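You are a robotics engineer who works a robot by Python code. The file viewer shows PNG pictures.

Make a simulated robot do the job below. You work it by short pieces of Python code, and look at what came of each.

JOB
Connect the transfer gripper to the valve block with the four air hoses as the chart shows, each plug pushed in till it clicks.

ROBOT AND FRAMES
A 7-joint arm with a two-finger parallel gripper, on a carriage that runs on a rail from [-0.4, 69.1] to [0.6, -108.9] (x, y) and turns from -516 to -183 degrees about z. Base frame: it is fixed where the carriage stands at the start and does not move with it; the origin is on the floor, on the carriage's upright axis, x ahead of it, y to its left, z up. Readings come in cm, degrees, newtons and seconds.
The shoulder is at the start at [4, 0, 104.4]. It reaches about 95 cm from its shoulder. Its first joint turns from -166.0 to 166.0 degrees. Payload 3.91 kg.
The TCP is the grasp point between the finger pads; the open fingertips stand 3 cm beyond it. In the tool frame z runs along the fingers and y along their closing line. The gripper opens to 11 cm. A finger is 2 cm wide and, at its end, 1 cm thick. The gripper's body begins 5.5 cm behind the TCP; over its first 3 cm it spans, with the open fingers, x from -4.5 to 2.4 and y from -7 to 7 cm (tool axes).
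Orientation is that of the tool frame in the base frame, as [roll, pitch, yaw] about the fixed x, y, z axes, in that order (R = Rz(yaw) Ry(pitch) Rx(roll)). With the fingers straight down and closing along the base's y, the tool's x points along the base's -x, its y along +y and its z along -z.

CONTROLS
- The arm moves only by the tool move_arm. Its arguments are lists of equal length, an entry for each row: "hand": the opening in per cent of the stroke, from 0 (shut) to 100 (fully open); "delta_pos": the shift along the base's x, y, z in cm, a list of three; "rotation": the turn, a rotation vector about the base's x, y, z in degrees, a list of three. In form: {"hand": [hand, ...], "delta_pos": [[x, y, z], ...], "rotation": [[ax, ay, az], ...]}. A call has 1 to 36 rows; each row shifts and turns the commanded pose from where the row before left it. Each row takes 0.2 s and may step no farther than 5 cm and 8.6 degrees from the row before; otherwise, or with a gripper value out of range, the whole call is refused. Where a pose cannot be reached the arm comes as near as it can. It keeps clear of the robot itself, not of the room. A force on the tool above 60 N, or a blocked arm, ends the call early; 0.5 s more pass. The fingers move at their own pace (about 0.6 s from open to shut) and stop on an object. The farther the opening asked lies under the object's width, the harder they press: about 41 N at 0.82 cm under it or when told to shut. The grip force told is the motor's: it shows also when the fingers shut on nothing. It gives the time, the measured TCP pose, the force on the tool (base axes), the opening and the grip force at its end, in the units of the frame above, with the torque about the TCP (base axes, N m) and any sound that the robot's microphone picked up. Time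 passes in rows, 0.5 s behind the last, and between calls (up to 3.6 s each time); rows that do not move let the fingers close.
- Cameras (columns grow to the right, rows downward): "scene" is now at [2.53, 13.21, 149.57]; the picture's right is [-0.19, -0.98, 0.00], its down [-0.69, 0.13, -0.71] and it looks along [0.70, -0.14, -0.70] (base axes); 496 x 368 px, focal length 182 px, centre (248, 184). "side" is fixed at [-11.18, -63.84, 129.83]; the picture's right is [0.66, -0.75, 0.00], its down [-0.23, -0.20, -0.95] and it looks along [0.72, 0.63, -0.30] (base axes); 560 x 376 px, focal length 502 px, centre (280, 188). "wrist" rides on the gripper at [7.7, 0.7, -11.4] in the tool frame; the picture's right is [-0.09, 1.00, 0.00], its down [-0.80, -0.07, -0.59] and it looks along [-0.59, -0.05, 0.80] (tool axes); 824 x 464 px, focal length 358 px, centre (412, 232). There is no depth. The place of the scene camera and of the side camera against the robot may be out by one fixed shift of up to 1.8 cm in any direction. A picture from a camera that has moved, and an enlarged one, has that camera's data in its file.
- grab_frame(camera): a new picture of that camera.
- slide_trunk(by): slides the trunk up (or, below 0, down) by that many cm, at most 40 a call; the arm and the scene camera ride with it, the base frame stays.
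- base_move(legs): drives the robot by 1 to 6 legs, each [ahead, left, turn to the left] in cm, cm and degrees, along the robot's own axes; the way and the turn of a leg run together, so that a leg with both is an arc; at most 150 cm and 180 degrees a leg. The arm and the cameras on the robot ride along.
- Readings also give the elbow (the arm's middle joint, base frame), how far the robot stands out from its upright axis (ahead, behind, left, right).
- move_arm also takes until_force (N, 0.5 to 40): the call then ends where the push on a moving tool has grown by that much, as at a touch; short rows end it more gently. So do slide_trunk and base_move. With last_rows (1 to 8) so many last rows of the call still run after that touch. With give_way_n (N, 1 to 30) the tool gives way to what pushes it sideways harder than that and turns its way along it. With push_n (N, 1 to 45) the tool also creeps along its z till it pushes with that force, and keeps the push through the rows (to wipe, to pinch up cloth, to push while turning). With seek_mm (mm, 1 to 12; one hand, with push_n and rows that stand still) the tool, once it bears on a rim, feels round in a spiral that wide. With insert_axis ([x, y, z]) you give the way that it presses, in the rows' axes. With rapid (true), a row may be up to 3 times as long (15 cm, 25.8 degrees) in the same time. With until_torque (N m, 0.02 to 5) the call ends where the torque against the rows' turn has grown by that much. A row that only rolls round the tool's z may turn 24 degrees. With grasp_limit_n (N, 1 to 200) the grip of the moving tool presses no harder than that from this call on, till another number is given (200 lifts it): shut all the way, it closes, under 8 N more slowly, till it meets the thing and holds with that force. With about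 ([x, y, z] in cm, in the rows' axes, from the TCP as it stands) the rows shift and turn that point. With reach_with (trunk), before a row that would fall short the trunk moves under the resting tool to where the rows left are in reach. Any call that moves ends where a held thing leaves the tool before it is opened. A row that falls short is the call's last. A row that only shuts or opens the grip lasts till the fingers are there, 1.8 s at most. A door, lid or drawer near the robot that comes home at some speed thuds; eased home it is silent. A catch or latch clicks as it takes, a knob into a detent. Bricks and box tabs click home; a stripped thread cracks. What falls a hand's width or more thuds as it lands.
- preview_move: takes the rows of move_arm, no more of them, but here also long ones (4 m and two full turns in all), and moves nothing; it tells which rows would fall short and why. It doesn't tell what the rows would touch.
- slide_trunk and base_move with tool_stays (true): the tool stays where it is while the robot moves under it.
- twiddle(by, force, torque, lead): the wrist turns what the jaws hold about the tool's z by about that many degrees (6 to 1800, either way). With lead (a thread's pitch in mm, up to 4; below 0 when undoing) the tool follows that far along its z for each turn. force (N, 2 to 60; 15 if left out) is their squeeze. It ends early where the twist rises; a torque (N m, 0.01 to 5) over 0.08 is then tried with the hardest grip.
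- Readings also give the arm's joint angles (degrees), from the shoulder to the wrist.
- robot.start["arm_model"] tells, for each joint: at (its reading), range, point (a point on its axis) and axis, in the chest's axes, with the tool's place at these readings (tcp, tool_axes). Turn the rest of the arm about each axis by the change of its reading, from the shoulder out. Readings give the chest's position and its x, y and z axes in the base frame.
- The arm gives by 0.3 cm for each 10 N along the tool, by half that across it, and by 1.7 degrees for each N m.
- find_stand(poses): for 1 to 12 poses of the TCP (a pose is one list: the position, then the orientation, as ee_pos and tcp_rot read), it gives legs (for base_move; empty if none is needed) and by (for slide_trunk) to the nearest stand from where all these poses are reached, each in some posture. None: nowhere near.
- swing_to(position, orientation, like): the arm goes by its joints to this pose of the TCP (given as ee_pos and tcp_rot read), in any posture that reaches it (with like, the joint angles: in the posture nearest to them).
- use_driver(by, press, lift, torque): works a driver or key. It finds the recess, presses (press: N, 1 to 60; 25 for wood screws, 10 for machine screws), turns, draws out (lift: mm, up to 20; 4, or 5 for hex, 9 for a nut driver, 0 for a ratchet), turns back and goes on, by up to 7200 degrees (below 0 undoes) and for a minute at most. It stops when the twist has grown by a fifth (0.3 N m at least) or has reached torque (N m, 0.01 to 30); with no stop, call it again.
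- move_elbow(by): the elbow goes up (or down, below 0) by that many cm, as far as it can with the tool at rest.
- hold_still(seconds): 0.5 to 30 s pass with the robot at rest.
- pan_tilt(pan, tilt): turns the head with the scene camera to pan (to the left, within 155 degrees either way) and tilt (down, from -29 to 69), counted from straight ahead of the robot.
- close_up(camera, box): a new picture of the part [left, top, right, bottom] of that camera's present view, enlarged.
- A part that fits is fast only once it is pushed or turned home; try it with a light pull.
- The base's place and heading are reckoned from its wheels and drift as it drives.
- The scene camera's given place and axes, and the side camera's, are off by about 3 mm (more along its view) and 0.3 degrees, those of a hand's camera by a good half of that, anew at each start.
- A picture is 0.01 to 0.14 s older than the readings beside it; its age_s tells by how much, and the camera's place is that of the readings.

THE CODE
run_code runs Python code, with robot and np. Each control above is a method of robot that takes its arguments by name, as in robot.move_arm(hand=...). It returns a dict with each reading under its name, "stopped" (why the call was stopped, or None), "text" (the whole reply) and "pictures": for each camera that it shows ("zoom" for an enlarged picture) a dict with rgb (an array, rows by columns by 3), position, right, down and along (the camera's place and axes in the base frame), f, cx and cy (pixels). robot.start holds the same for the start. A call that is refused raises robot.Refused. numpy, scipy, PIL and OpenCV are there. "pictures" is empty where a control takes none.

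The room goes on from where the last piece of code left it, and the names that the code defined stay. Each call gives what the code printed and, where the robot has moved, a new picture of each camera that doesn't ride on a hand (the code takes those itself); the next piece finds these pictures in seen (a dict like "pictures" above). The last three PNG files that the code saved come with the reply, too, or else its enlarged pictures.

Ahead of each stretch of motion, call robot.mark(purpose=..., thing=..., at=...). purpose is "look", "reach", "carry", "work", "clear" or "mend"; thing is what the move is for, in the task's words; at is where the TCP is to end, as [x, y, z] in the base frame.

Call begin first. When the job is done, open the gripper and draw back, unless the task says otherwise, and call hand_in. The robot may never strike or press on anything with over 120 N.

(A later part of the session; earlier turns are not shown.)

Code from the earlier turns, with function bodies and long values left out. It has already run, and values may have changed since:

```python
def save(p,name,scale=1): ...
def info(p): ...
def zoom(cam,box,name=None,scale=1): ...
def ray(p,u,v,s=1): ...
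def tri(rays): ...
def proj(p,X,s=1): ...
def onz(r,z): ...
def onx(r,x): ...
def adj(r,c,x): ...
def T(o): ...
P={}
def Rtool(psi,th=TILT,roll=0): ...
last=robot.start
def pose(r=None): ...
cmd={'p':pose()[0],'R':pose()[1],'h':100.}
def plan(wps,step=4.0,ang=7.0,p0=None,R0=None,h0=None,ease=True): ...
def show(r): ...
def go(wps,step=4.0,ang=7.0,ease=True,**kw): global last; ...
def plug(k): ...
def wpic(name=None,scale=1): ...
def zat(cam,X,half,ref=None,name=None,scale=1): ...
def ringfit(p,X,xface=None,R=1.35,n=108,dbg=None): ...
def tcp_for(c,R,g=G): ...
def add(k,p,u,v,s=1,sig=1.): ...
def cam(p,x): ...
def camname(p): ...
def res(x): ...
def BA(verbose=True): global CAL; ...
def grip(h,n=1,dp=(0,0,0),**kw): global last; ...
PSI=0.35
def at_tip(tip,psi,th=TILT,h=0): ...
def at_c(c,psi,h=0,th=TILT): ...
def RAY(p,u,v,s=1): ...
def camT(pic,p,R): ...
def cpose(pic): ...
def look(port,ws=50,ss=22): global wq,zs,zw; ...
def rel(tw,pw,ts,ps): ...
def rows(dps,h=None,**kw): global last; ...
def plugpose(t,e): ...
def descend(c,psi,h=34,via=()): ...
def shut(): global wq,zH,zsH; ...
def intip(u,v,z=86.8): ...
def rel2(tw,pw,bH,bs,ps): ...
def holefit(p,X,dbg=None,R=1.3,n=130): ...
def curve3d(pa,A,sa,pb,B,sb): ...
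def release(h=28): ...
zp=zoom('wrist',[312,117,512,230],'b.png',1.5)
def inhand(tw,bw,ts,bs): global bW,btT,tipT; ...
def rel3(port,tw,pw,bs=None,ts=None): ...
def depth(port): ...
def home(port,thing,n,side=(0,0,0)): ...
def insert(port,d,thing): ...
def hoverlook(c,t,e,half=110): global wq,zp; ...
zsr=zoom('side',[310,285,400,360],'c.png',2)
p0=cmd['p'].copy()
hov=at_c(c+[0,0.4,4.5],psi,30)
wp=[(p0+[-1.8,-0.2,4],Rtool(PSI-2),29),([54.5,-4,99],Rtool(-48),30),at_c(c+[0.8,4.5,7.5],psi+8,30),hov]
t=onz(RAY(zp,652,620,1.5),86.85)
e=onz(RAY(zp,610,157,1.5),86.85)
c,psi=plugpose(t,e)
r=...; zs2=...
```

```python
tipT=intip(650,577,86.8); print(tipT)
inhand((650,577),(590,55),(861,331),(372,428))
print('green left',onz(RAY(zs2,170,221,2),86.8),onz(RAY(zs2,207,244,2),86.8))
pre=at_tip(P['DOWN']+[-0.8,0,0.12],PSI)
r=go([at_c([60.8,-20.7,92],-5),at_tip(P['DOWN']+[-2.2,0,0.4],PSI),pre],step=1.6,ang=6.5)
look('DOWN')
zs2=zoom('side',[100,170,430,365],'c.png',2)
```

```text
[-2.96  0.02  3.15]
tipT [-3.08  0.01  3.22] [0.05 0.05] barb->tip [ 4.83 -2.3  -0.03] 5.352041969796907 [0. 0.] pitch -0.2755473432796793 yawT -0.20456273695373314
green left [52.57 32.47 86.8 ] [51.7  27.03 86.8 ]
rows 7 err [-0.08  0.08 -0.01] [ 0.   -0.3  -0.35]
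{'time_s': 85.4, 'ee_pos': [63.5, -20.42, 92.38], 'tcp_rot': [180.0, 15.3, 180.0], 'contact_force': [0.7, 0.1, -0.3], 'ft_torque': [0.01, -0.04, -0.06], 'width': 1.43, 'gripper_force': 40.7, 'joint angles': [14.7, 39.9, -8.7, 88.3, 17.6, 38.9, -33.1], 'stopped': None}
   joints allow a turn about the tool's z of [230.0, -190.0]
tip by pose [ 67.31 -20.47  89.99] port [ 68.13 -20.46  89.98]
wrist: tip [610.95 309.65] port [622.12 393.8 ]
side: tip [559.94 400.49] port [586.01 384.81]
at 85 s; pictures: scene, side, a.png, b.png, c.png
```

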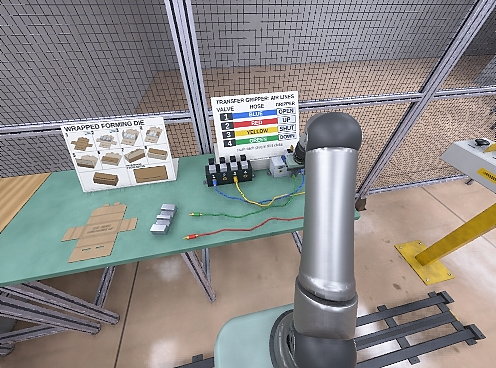

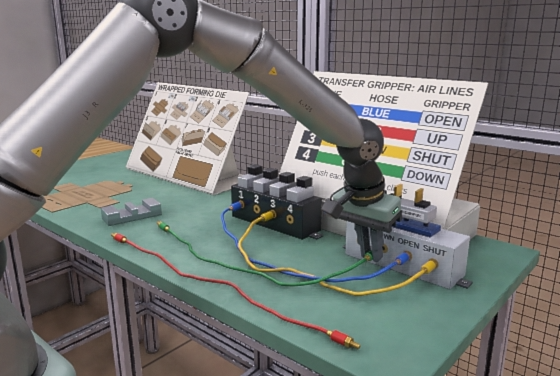

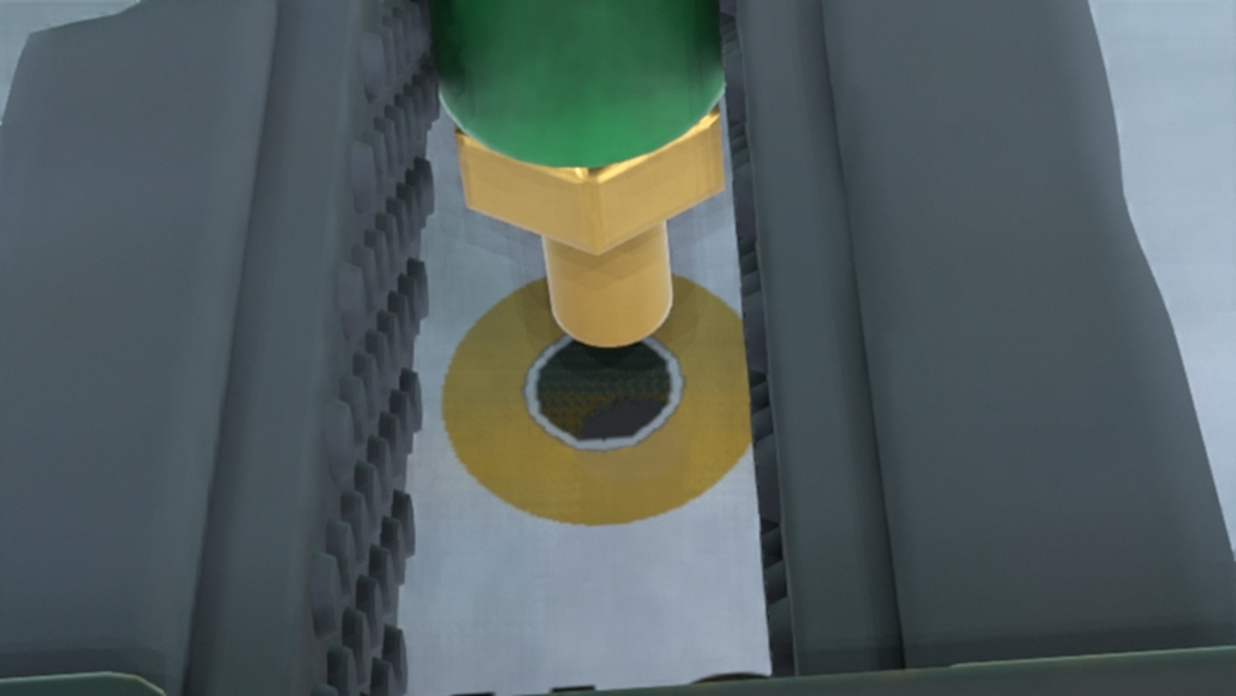

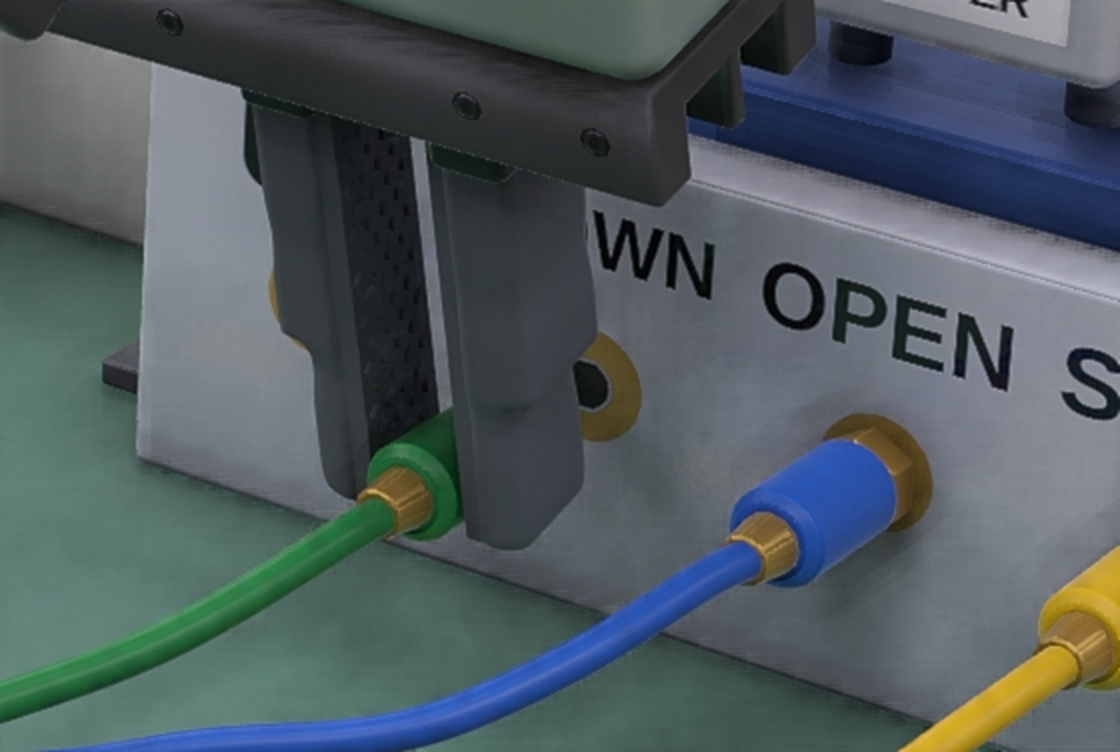

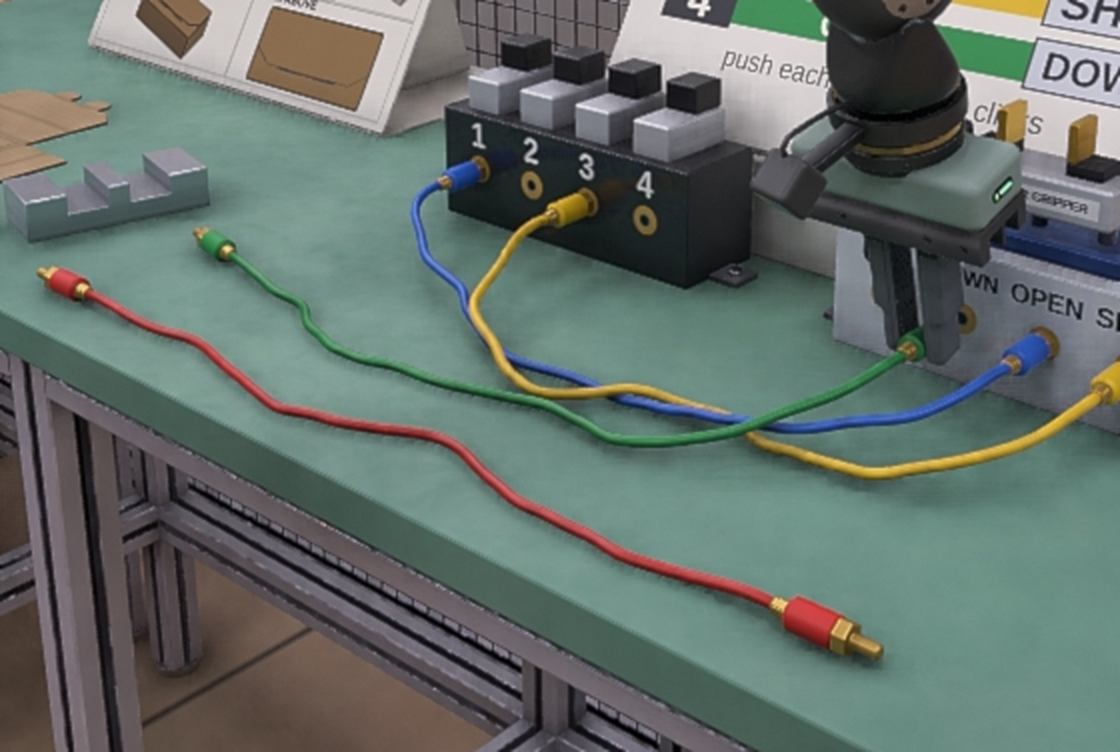

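```python
rel3('DOWN',(612,311),(605,389),bs=(378,514))
print('green left',onz(RAY(zs2,198,233,2),86.8),onz(RAY(zs2,234,255,2),86.8))
```

```text
port [ 67.96 -20.55  90.06] [0. 0.]
by barb [ 67.36 -20.47  89.96] [0.02 0.02] port-tip [ 0.6  -0.09  0.1 ]
by grasp [ 67.31 -20.46  90.  ] port-tip [ 0.65 -0.09  0.06] [ 0.81 -0.1  -0.06]
green left [52.49 29.14 86.8 ] [51.71 24.1  86.8 ]
at 85 s; pictures: none, as the robot has not moved
```

```python
print(insert('DOWN',np.array([0.66,-0.08,0.08]),'green hose, right plug into DOWN'))
zs2=zoom('side',[100,170,430,365],'c.png',2)
```

```text
{'time_s': 86.9, 'ee_pos': [65.0, -20.48, 92.36], 'tcp_rot': [179.9, 14.9, -179.8], 'contact_force': [-2.0, -0.8, -0.6], 'ft_torque': [0.0, 0.09, -0.07], 'width': 1.43, 'gripper_force': 41.3, 'joint angles': [14.4, 41.8, -8.9, 84.5, 17.1, 41.2, -32.3], 'stopped': None}
   joints allow a turn about the tool's z of [230.0, -190.0]
depth 0.7683064165666132
{'time_s': 88.4, 'ee_pos': [65.63, -20.55, 92.42], 'tcp_rot': [179.6, 14.3, -179.6], 'contact_force': [-22.3, 2.5, 5.0], 'ft_torque': [0.05, 0.23, 0.0], 'width': 1.43, 'gripper_force': 41.4, 'joint angles': [14.2, 43.3, -9.1, 81.7, 16.8, 43.2, -31.5], 'stopped': None}
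   joints allow a turn about the tool's z of [230.0, -190.0]
   heard snap
tip depth 1.3363968770357388
{'time_s': 89.4, 'ee_pos': [65.64, -20.47, 92.47], 'tcp_rot': [-180.0, 15.6, -179.7], 'contact_force': [7.4, 0.0, -0.1], 'ft_torque': [-0.05, -0.19, -0.04], 'width': 1.43, 'gripper_force': 41.2, 'joint angles': [13.3, 42.4, -10.4, 83.6, 19.0, 41.2, -33.4], 'stopped': None}
   joints allow a turn about the tool's z of [230.0, -190.0]
tip by pose [ 69.36 -20.46  90.08] port [ 68.13 -20.46  89.98]
wrist: tip [619.85 424.08] port [604.03 269.24]
side: tip [589.95 378.8 ] port [550.21 408.61]
True
at 89 s; pictures: scene, side, a.png, b.png, c.png
```

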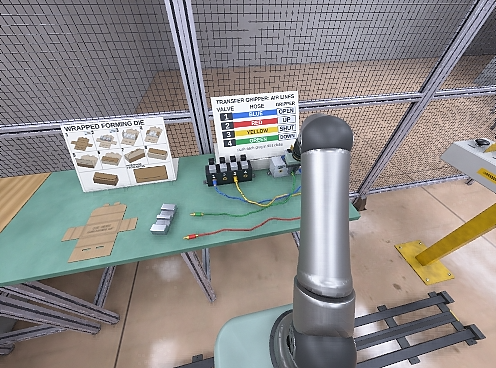

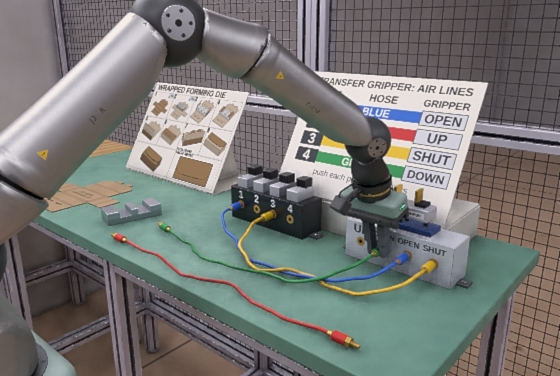

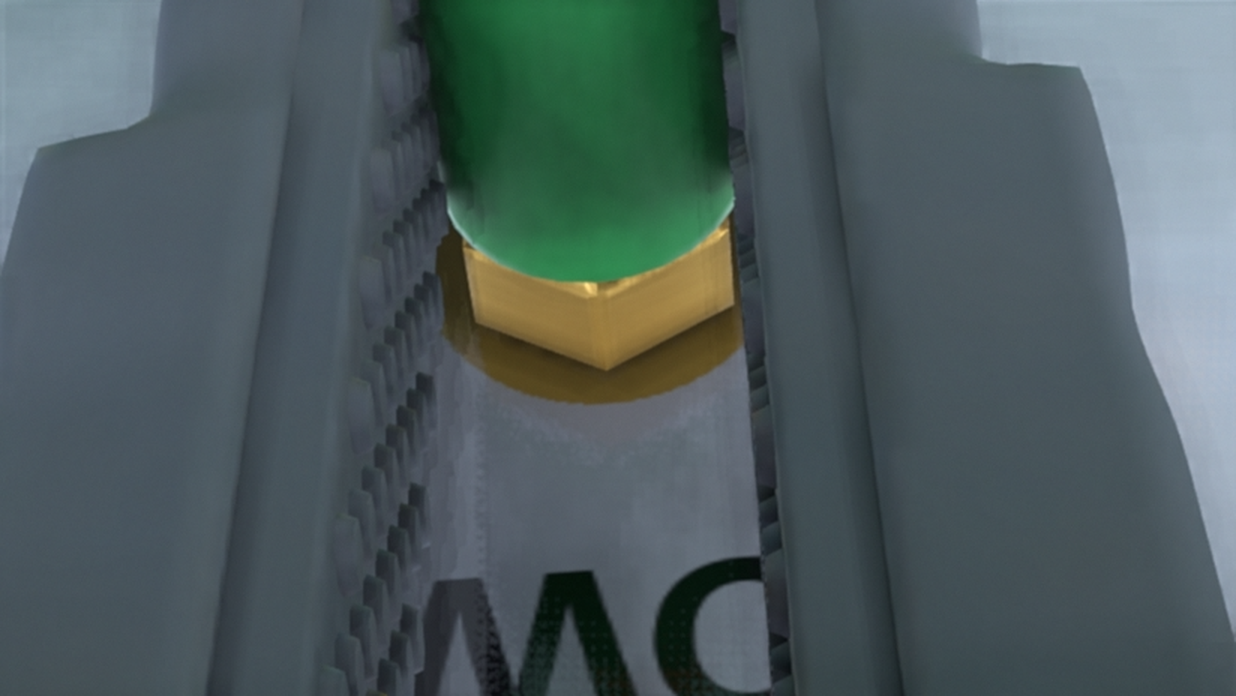

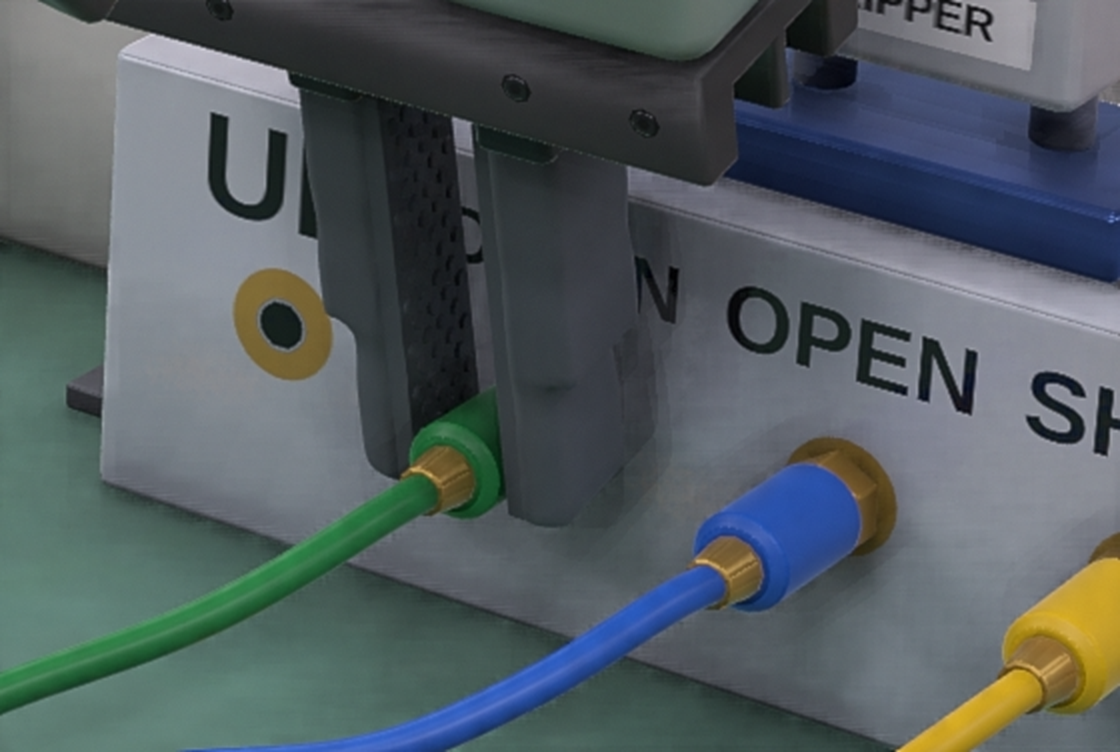

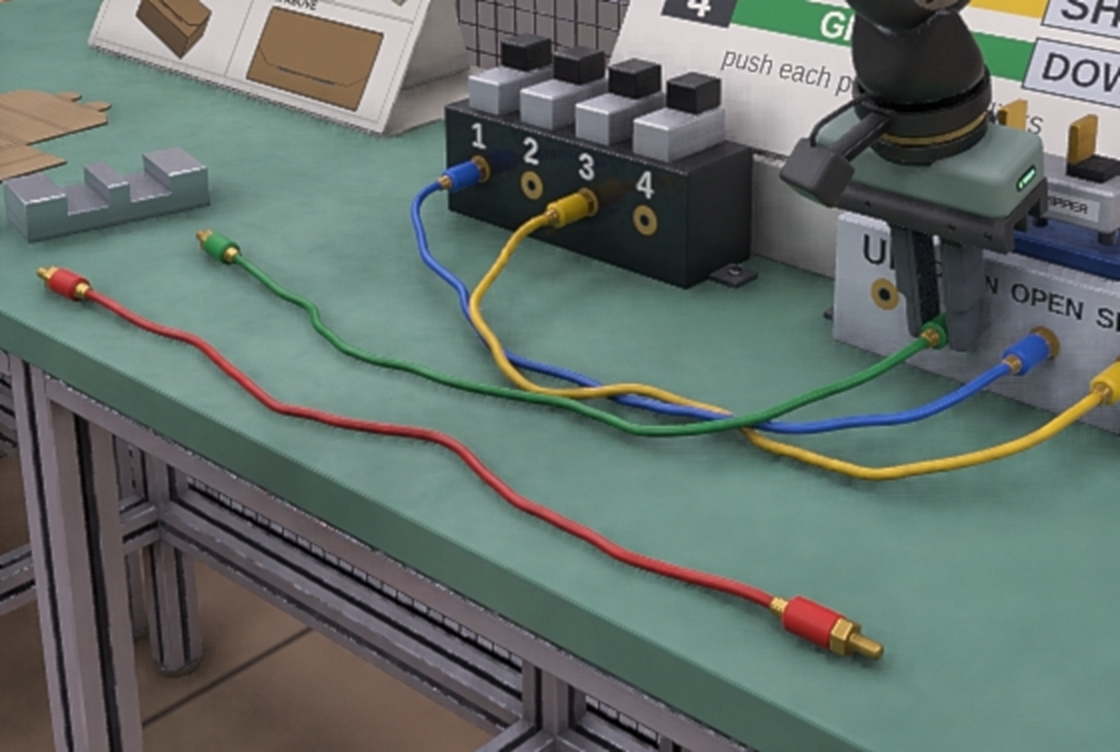

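```python
zc=zoom('scene',[175,195,235,240],'c.png',2)
t=onz(RAY(zs2,202,235,2),86.8); e=onz(RAY(zs2,238,257,2),86.8); print(t,e)
for uv in [(90,294),(190,338),(275,407),(360,424),(435,437),(520,502),(620,553),(700,578),(772,602)]: print(onz(RAY(zs2,*uv,2),86.35))
```

```text
[52.45 28.63 86.8 ] [51.67 23.63 86.8 ]
[42.46 26.61 86.35]
[42.75 16.48 86.35]
[40.56  5.68 86.35]
[42.33  0.72 86.35]
[43.97 -3.35 86.35]
[ 42.2  -11.28  86.35]
[ 41.99 -17.93  86.35]
[ 42.81 -22.    86.35]
[ 43.43 -25.56  86.35]
at 89 s; pictures: c.png
```

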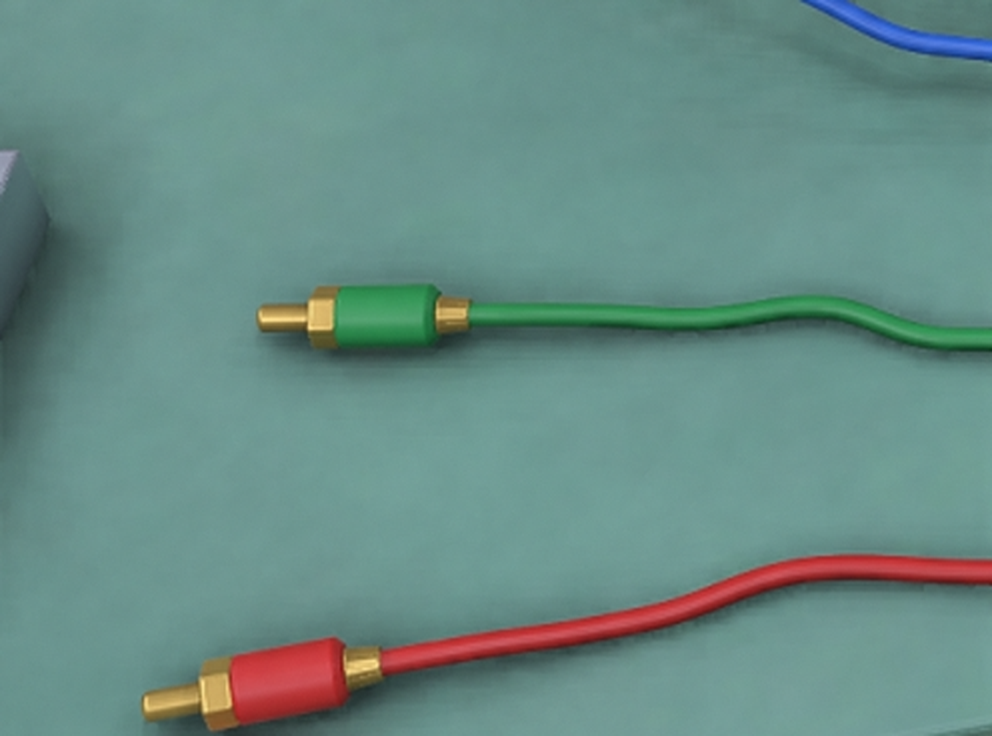

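```python
t=onz(RAY(zc,257,318,2),86.8); e=onz(RAY(zc,470,314,2),86.8); print(t,e)
c,psi=plugpose(t,e); print(c,psi)
r=release(); p0=cmd['p'].copy(); print(p0,cpose(wpic())[0])
hov=at_c(c+[0,-0.4,4.5],psi,32)
wp=[(p0+[-1.7,0.2,4],Rtool(PSI+2),29),([55.5,1,99],Rtool(42),31),at_c(c+[0.3,-4.5,7.5],psi-7,32),hov]
print(robot.preview_move(**plan(wp))['text'])
robot.mark(purpose='reach',thing='green hose, left plug',at=at_c(c,psi)[0].tolist())
r=go(wp)
hoverlook(c,t,e)
```

```text
[52.38 28.87 86.8 ] [51.44 23.53 86.8 ]
[51.82 25.66 86.85] 80.09330646507205
{'time_s': 90.2, 'ee_pos': [65.57, -20.63, 92.33], 'tcp_rot': [179.9, 15.2, -179.8], 'contact_force': [0.6, -1.3, 0.4], 'ft_torque': [-0.02, 0.03, 0.02], 'width': 3.0, 'gripper_force': 0.0, 'joint angles': [13.3, 42.7, -10.5, 83.2, 18.9, 41.7, -33.3], 'stopped': None}
   joints allow a turn about the tool's z of [230.0, -190.0]
[ 65.55 -20.58  92.46] [ 65.65 -20.75  92.27]
every row is in reach
rows 16 err [ 0.03 -0.1  -0.23] [-0.18  0.13  0.23]
{'time_s': 94.2, 'ee_pos': [51.73, 24.5, 93.63], 'tcp_rot': [179.9, 14.8, -99.7], 'contact_force': [-0.8, 0.4, 0.2], 'ft_torque': [0.02, 0.01, -0.02], 'width': 3.55, 'gripper_force': 0.1, 'joint angles': [-9.3, 30.4, 16.9, 104.1, 6.2, 38.5, -61.5], 'stopped': None}
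   joints allow a turn about the tool's z of [270.0, -160.0]
[638.44 597.5 ] [592.01 129.94] [-0.   -0.16 -0.07]
at 94 s; pictures: scene, side, a.png, b.png
```

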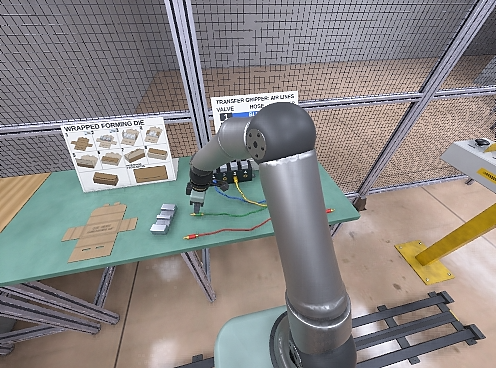

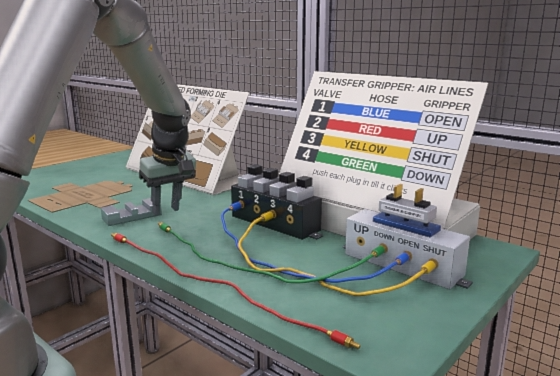

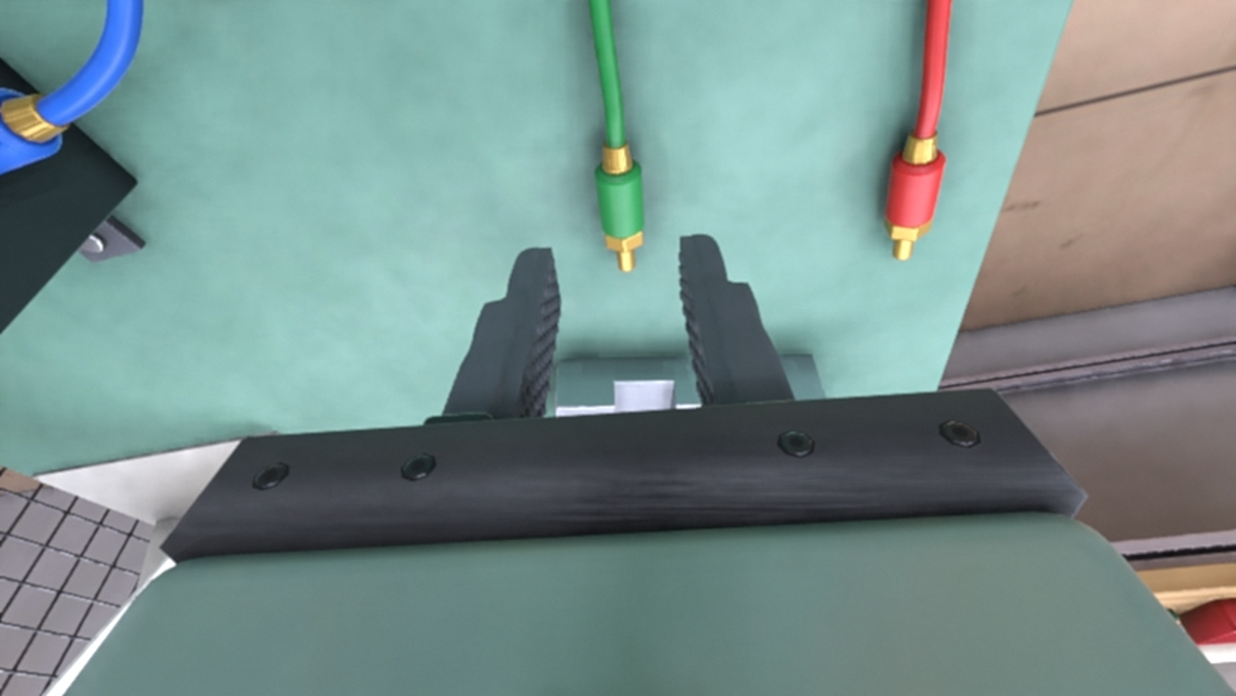

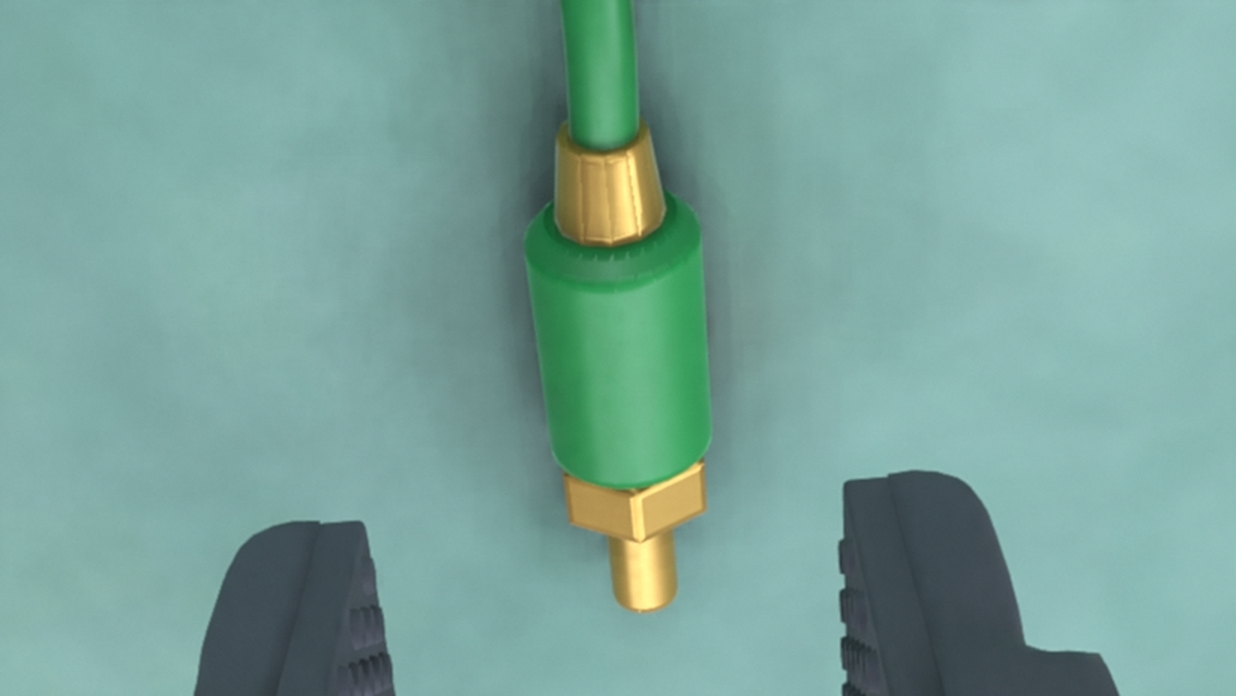

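```python
t=onz(RAY(zp,645,594,1.5),86.8); e=onz(RAY(zp,604,130,1.5),86.8); c,psi=plugpose(t,e); print(t,e,c,psi)
r=descend(c,psi,32)
if not r['stopped']:
    shut()
    if 1.3<last['width']<1.6:
        robot.mark(purpose='carry',thing='green hose, left plug to valve port 4',at=at_tip(P['V4']+[-0.8,0,0],PSI)[0].tolist())
        r=go([at_c([52.8,24,90.5],76),at_c([57,16,94.5],52),at_c([60,8,94.2],24)],step=2.4,ang=6.5)
        zs2=zoom('side',[100,170,430,365],'c.png',2)
```

```text
[52.3  28.84 86.8 ] [51.34 23.56 86.8 ] [51.72 25.66 86.85] 79.78580038624557
rows 5 err [-0.03  0.14 -0.13] [-0.31 -0.04 -0.01]
{'time_s': 96.4, 'ee_pos': [51.57, 25.14, 89.21], 'tcp_rot': [-179.9, 14.7, -100.2], 'contact_force': [-1.0, 0.5, -0.6], 'ft_torque': [0.01, -0.01, -0.01], 'width': 3.55, 'gripper_force': 0.1, 'joint angles': [-11.2, 34.9, 15.3, 105.2, 6.6, 32.8, -61.8], 'stopped': None}
   joints allow a turn about the tool's z of [280.0, -160.0]
{'time_s': 96.9, 'ee_pos': [51.57, 25.14, 89.21], 'tcp_rot': [180.0, 14.7, -100.2], 'contact_force': [0.0, 0.2, 0.2], 'ft_torque': [0.02, -0.02, -0.01], 'width': 1.43, 'gripper_force': 41.0, 'joint angles': [-11.2, 34.9, 15.3, 105.2, 6.6, 32.8, -61.8], 'stopped': None}
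   mean force [-0.38, -0.33, 0.1]
   joints allow a turn about the tool's z of [280.0, -160.0]
cpose [51.6  24.99 89.17] cmd [51.6  25.   89.34]
rows 11 err [-0.05 -0.13 -0.02] [-0.31 -0.03 -0.08]
{'time_s': 99.5, 'ee_pos': [59.34, 7.6, 96.69], 'tcp_rot': [-179.7, 14.9, -156.0], 'contact_force': [0.0, 0.2, 0.4], 'ft_torque': [0.01, -0.01, -0.02], 'width': 1.43, 'gripper_force': 41.1, 'joint angles': [-8.9, 26.9, -3.3, 102.6, 9.7, 36.5, -25.0], 'stopped': None}
   joints allow a turn about the tool's z of [240.0, -200.0]
at 100 s; pictures: scene, side, a.png, c.png
```

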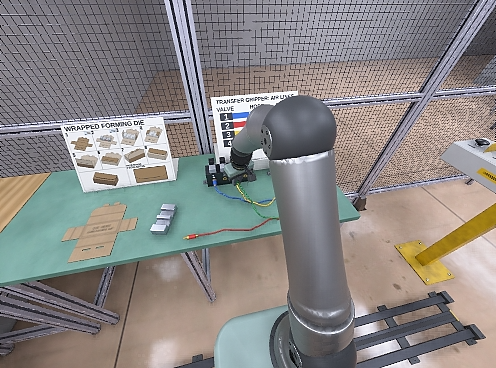

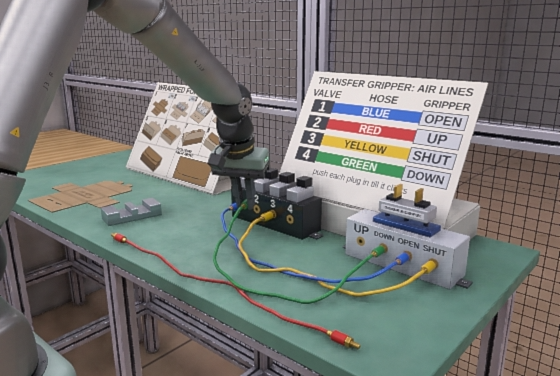

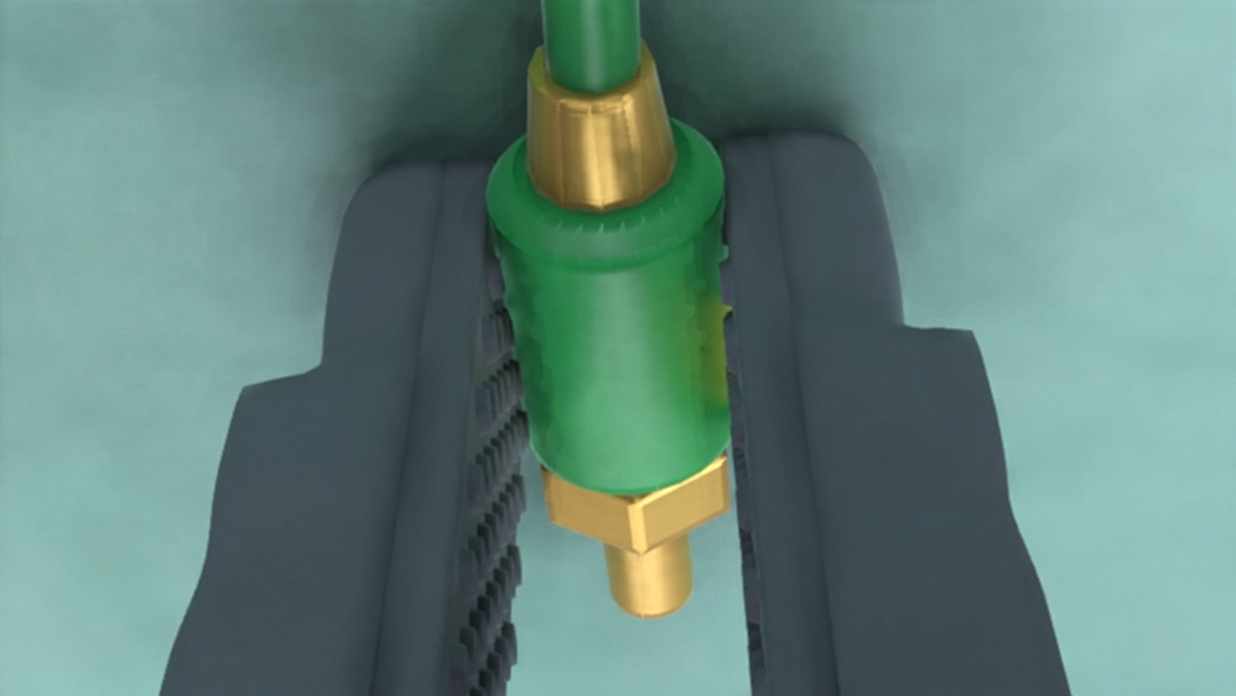

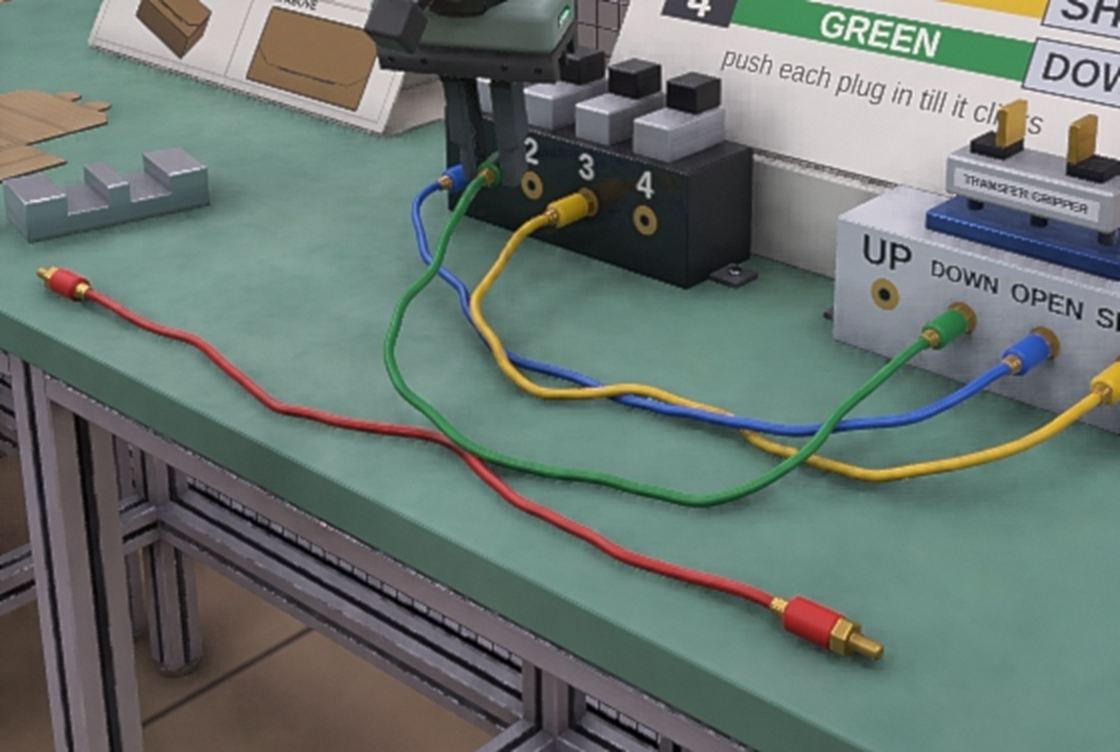

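```python
tipT=intip(651,589,86.75); print(tipT)
pre=at_tip(P['V4']+[-0.8,0,0.1],PSI)
r=go([at_c([61.8,3.6,92.6],5),at_tip(P['V4']+[-1.9,0,0.45],PSI),pre],step=1.8,ang=6.5)
look('V4')
zs2=zoom('side',[100,170,430,365],'c.png',2)
```

```text
[-3.24  0.    3.36]
rows 6 err [-0.02  0.16 -0.15] [-0.1  -0.1   0.02]
{'time_s': 101.2, 'ee_pos': [63.21, 2.67, 92.33], 'tcp_rot': [-179.9, 15.1, -179.6], 'contact_force': [0.1, 0.4, 0.2], 'ft_torque': [0.03, 0.02, 0.01], 'width': 1.43, 'gripper_force': 41.1, 'joint angles': [-11.4, 35.0, -11.7, 97.6, 10.9, 33.3, -6.1], 'stopped': None}
   joints allow a turn about the tool's z of [220.0, -220.0]
tip by pose [67.15  2.56 89.95] port [68.02  2.53 89.97]
wrist: tip [612.22 304.91] port [617.64 399.16]
side: tip [538.41 400.51] port [570.65 386.43]
at 101 s; pictures: scene, side, a.png, b.png, c.png
```

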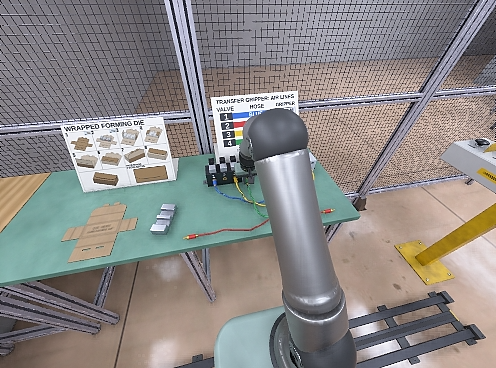

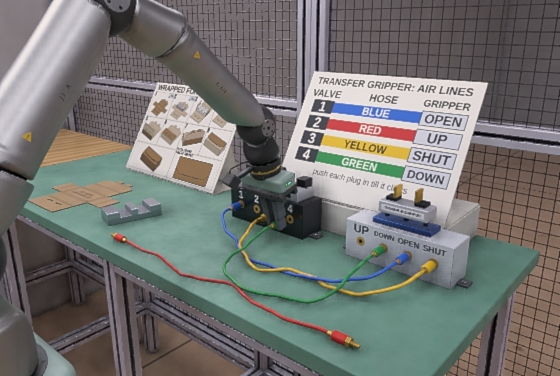

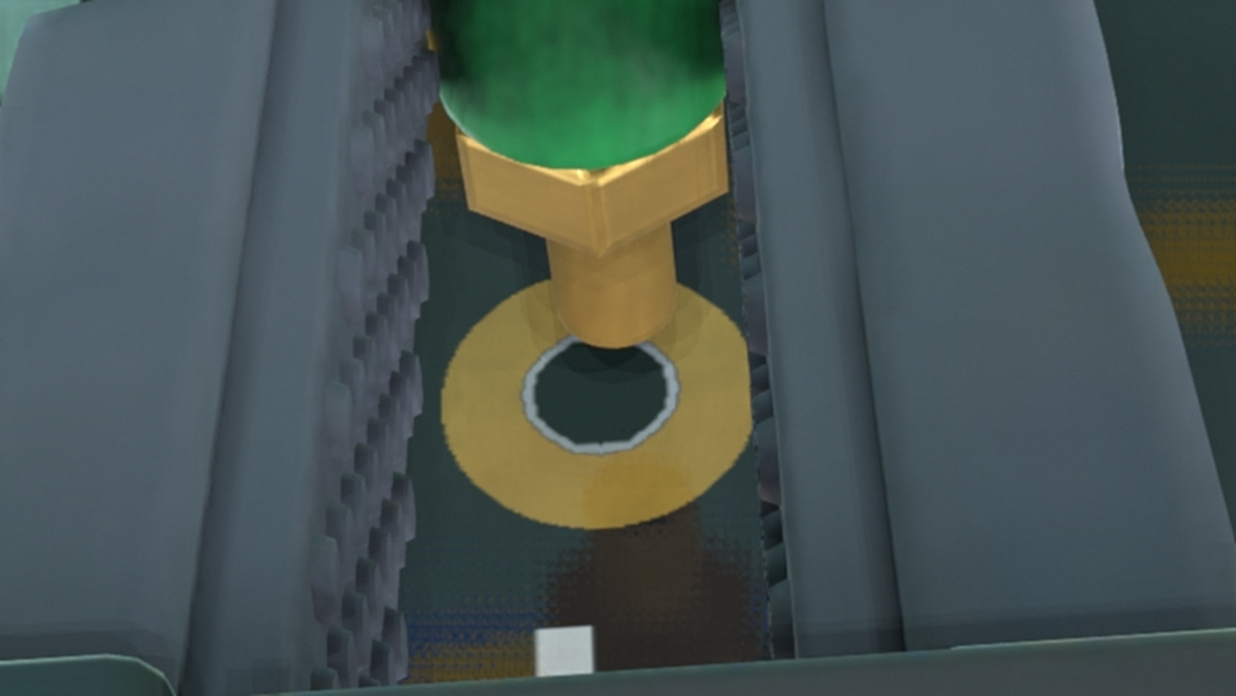

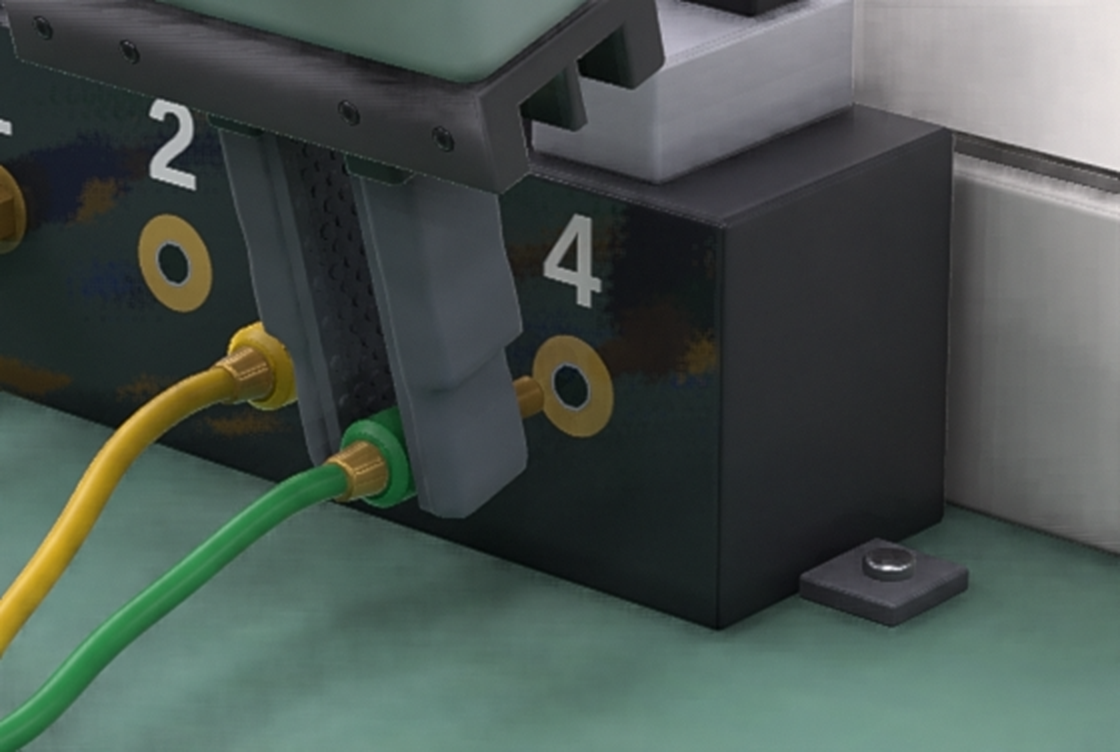

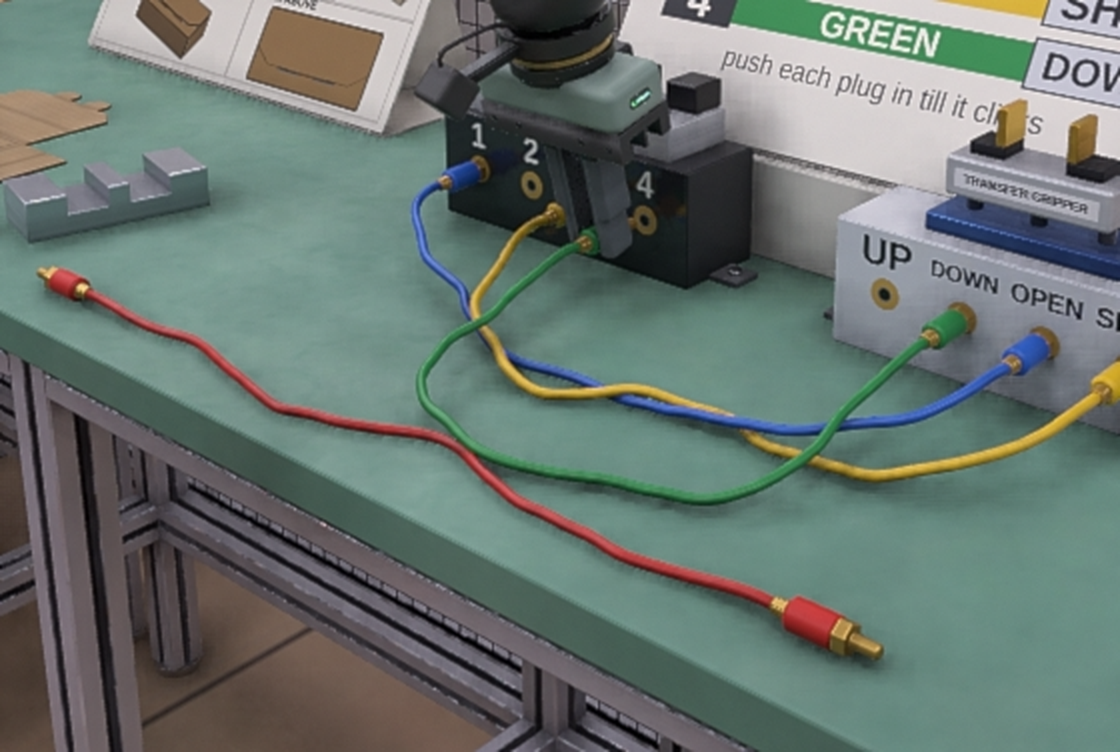

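```python
rel3('V4',(615,312),(601,393),ts=(537,393))
```

```text
port [67.91  2.44 90.01] [0.01 0.01]
by tip [67.09  2.57 90.08] [0.03 0.03] port-tip [ 0.82 -0.13 -0.07]
by grasp [67.17  2.57 89.98] port-tip [ 0.73 -0.13  0.03] [ 0.85 -0.14 -0.06]
at 101 s; pictures: none, as the robot has not moved
```

```python
print(insert('V4',np.array([0.8,-0.12,0.0]),'green hose, left plug into valve port 4'))
zsr=zoom('side',[300,295,390,365],'c.png',2)
```

```text
{'time_s': 102.7, 'ee_pos': [64.63, 2.48, 92.45], 'tcp_rot': [-179.8, 14.7, -179.7], 'contact_force': [-5.1, -1.5, 0.8], 'ft_torque': [-0.05, 0.08, -0.05], 'width': 1.43, 'gripper_force': 41.4, 'joint angles': [-11.0, 37.0, -11.7, 94.0, 10.9, 35.2, -5.9], 'stopped': None}
   joints allow a turn about the tool's z of [210.0, -220.0]
depth 0.6251326670315265
{'time_s': 104.3, 'ee_pos': [65.57, 2.41, 92.48], 'tcp_rot': [180.0, 13.9, -179.6], 'contact_force': [-21.1, 0.8, 0.3], 'ft_torque': [0.0, 0.32, 0.01], 'width': 1.43, 'gripper_force': 40.9, 'joint angles': [-11.6, 38.8, -13.0, 90.8, 12.5, 37.8, -7.1], 'stopped': None}
   joints allow a turn about the tool's z of [210.0, -210.0]
   heard snap
tip depth 1.478160295583379
{'time_s': 105.4, 'ee_pos': [65.54, 2.39, 92.27], 'tcp_rot': [-179.9, 15.2, -179.5], 'contact_force': [7.8, 0.5, -3.1], 'ft_torque': [0.0, -0.07, 0.01], 'width': 1.43, 'gripper_force': 41.5, 'joint angles': [-11.6, 37.9, -12.9, 92.6, 12.6, 35.4, -7.3], 'stopped': None}
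   joints allow a turn about the tool's z of [210.0, -220.0]
tip by pose [69.57  2.44 89.98] port [68.02  2.53 89.97]
wrist: tip [612.14 437.2 ] port [610.39 257.89]
side: tip [592.8  376.34] port [534.85 398.43]
True
at 105 s; pictures: scene, side, a.png, b.png, c.png
```

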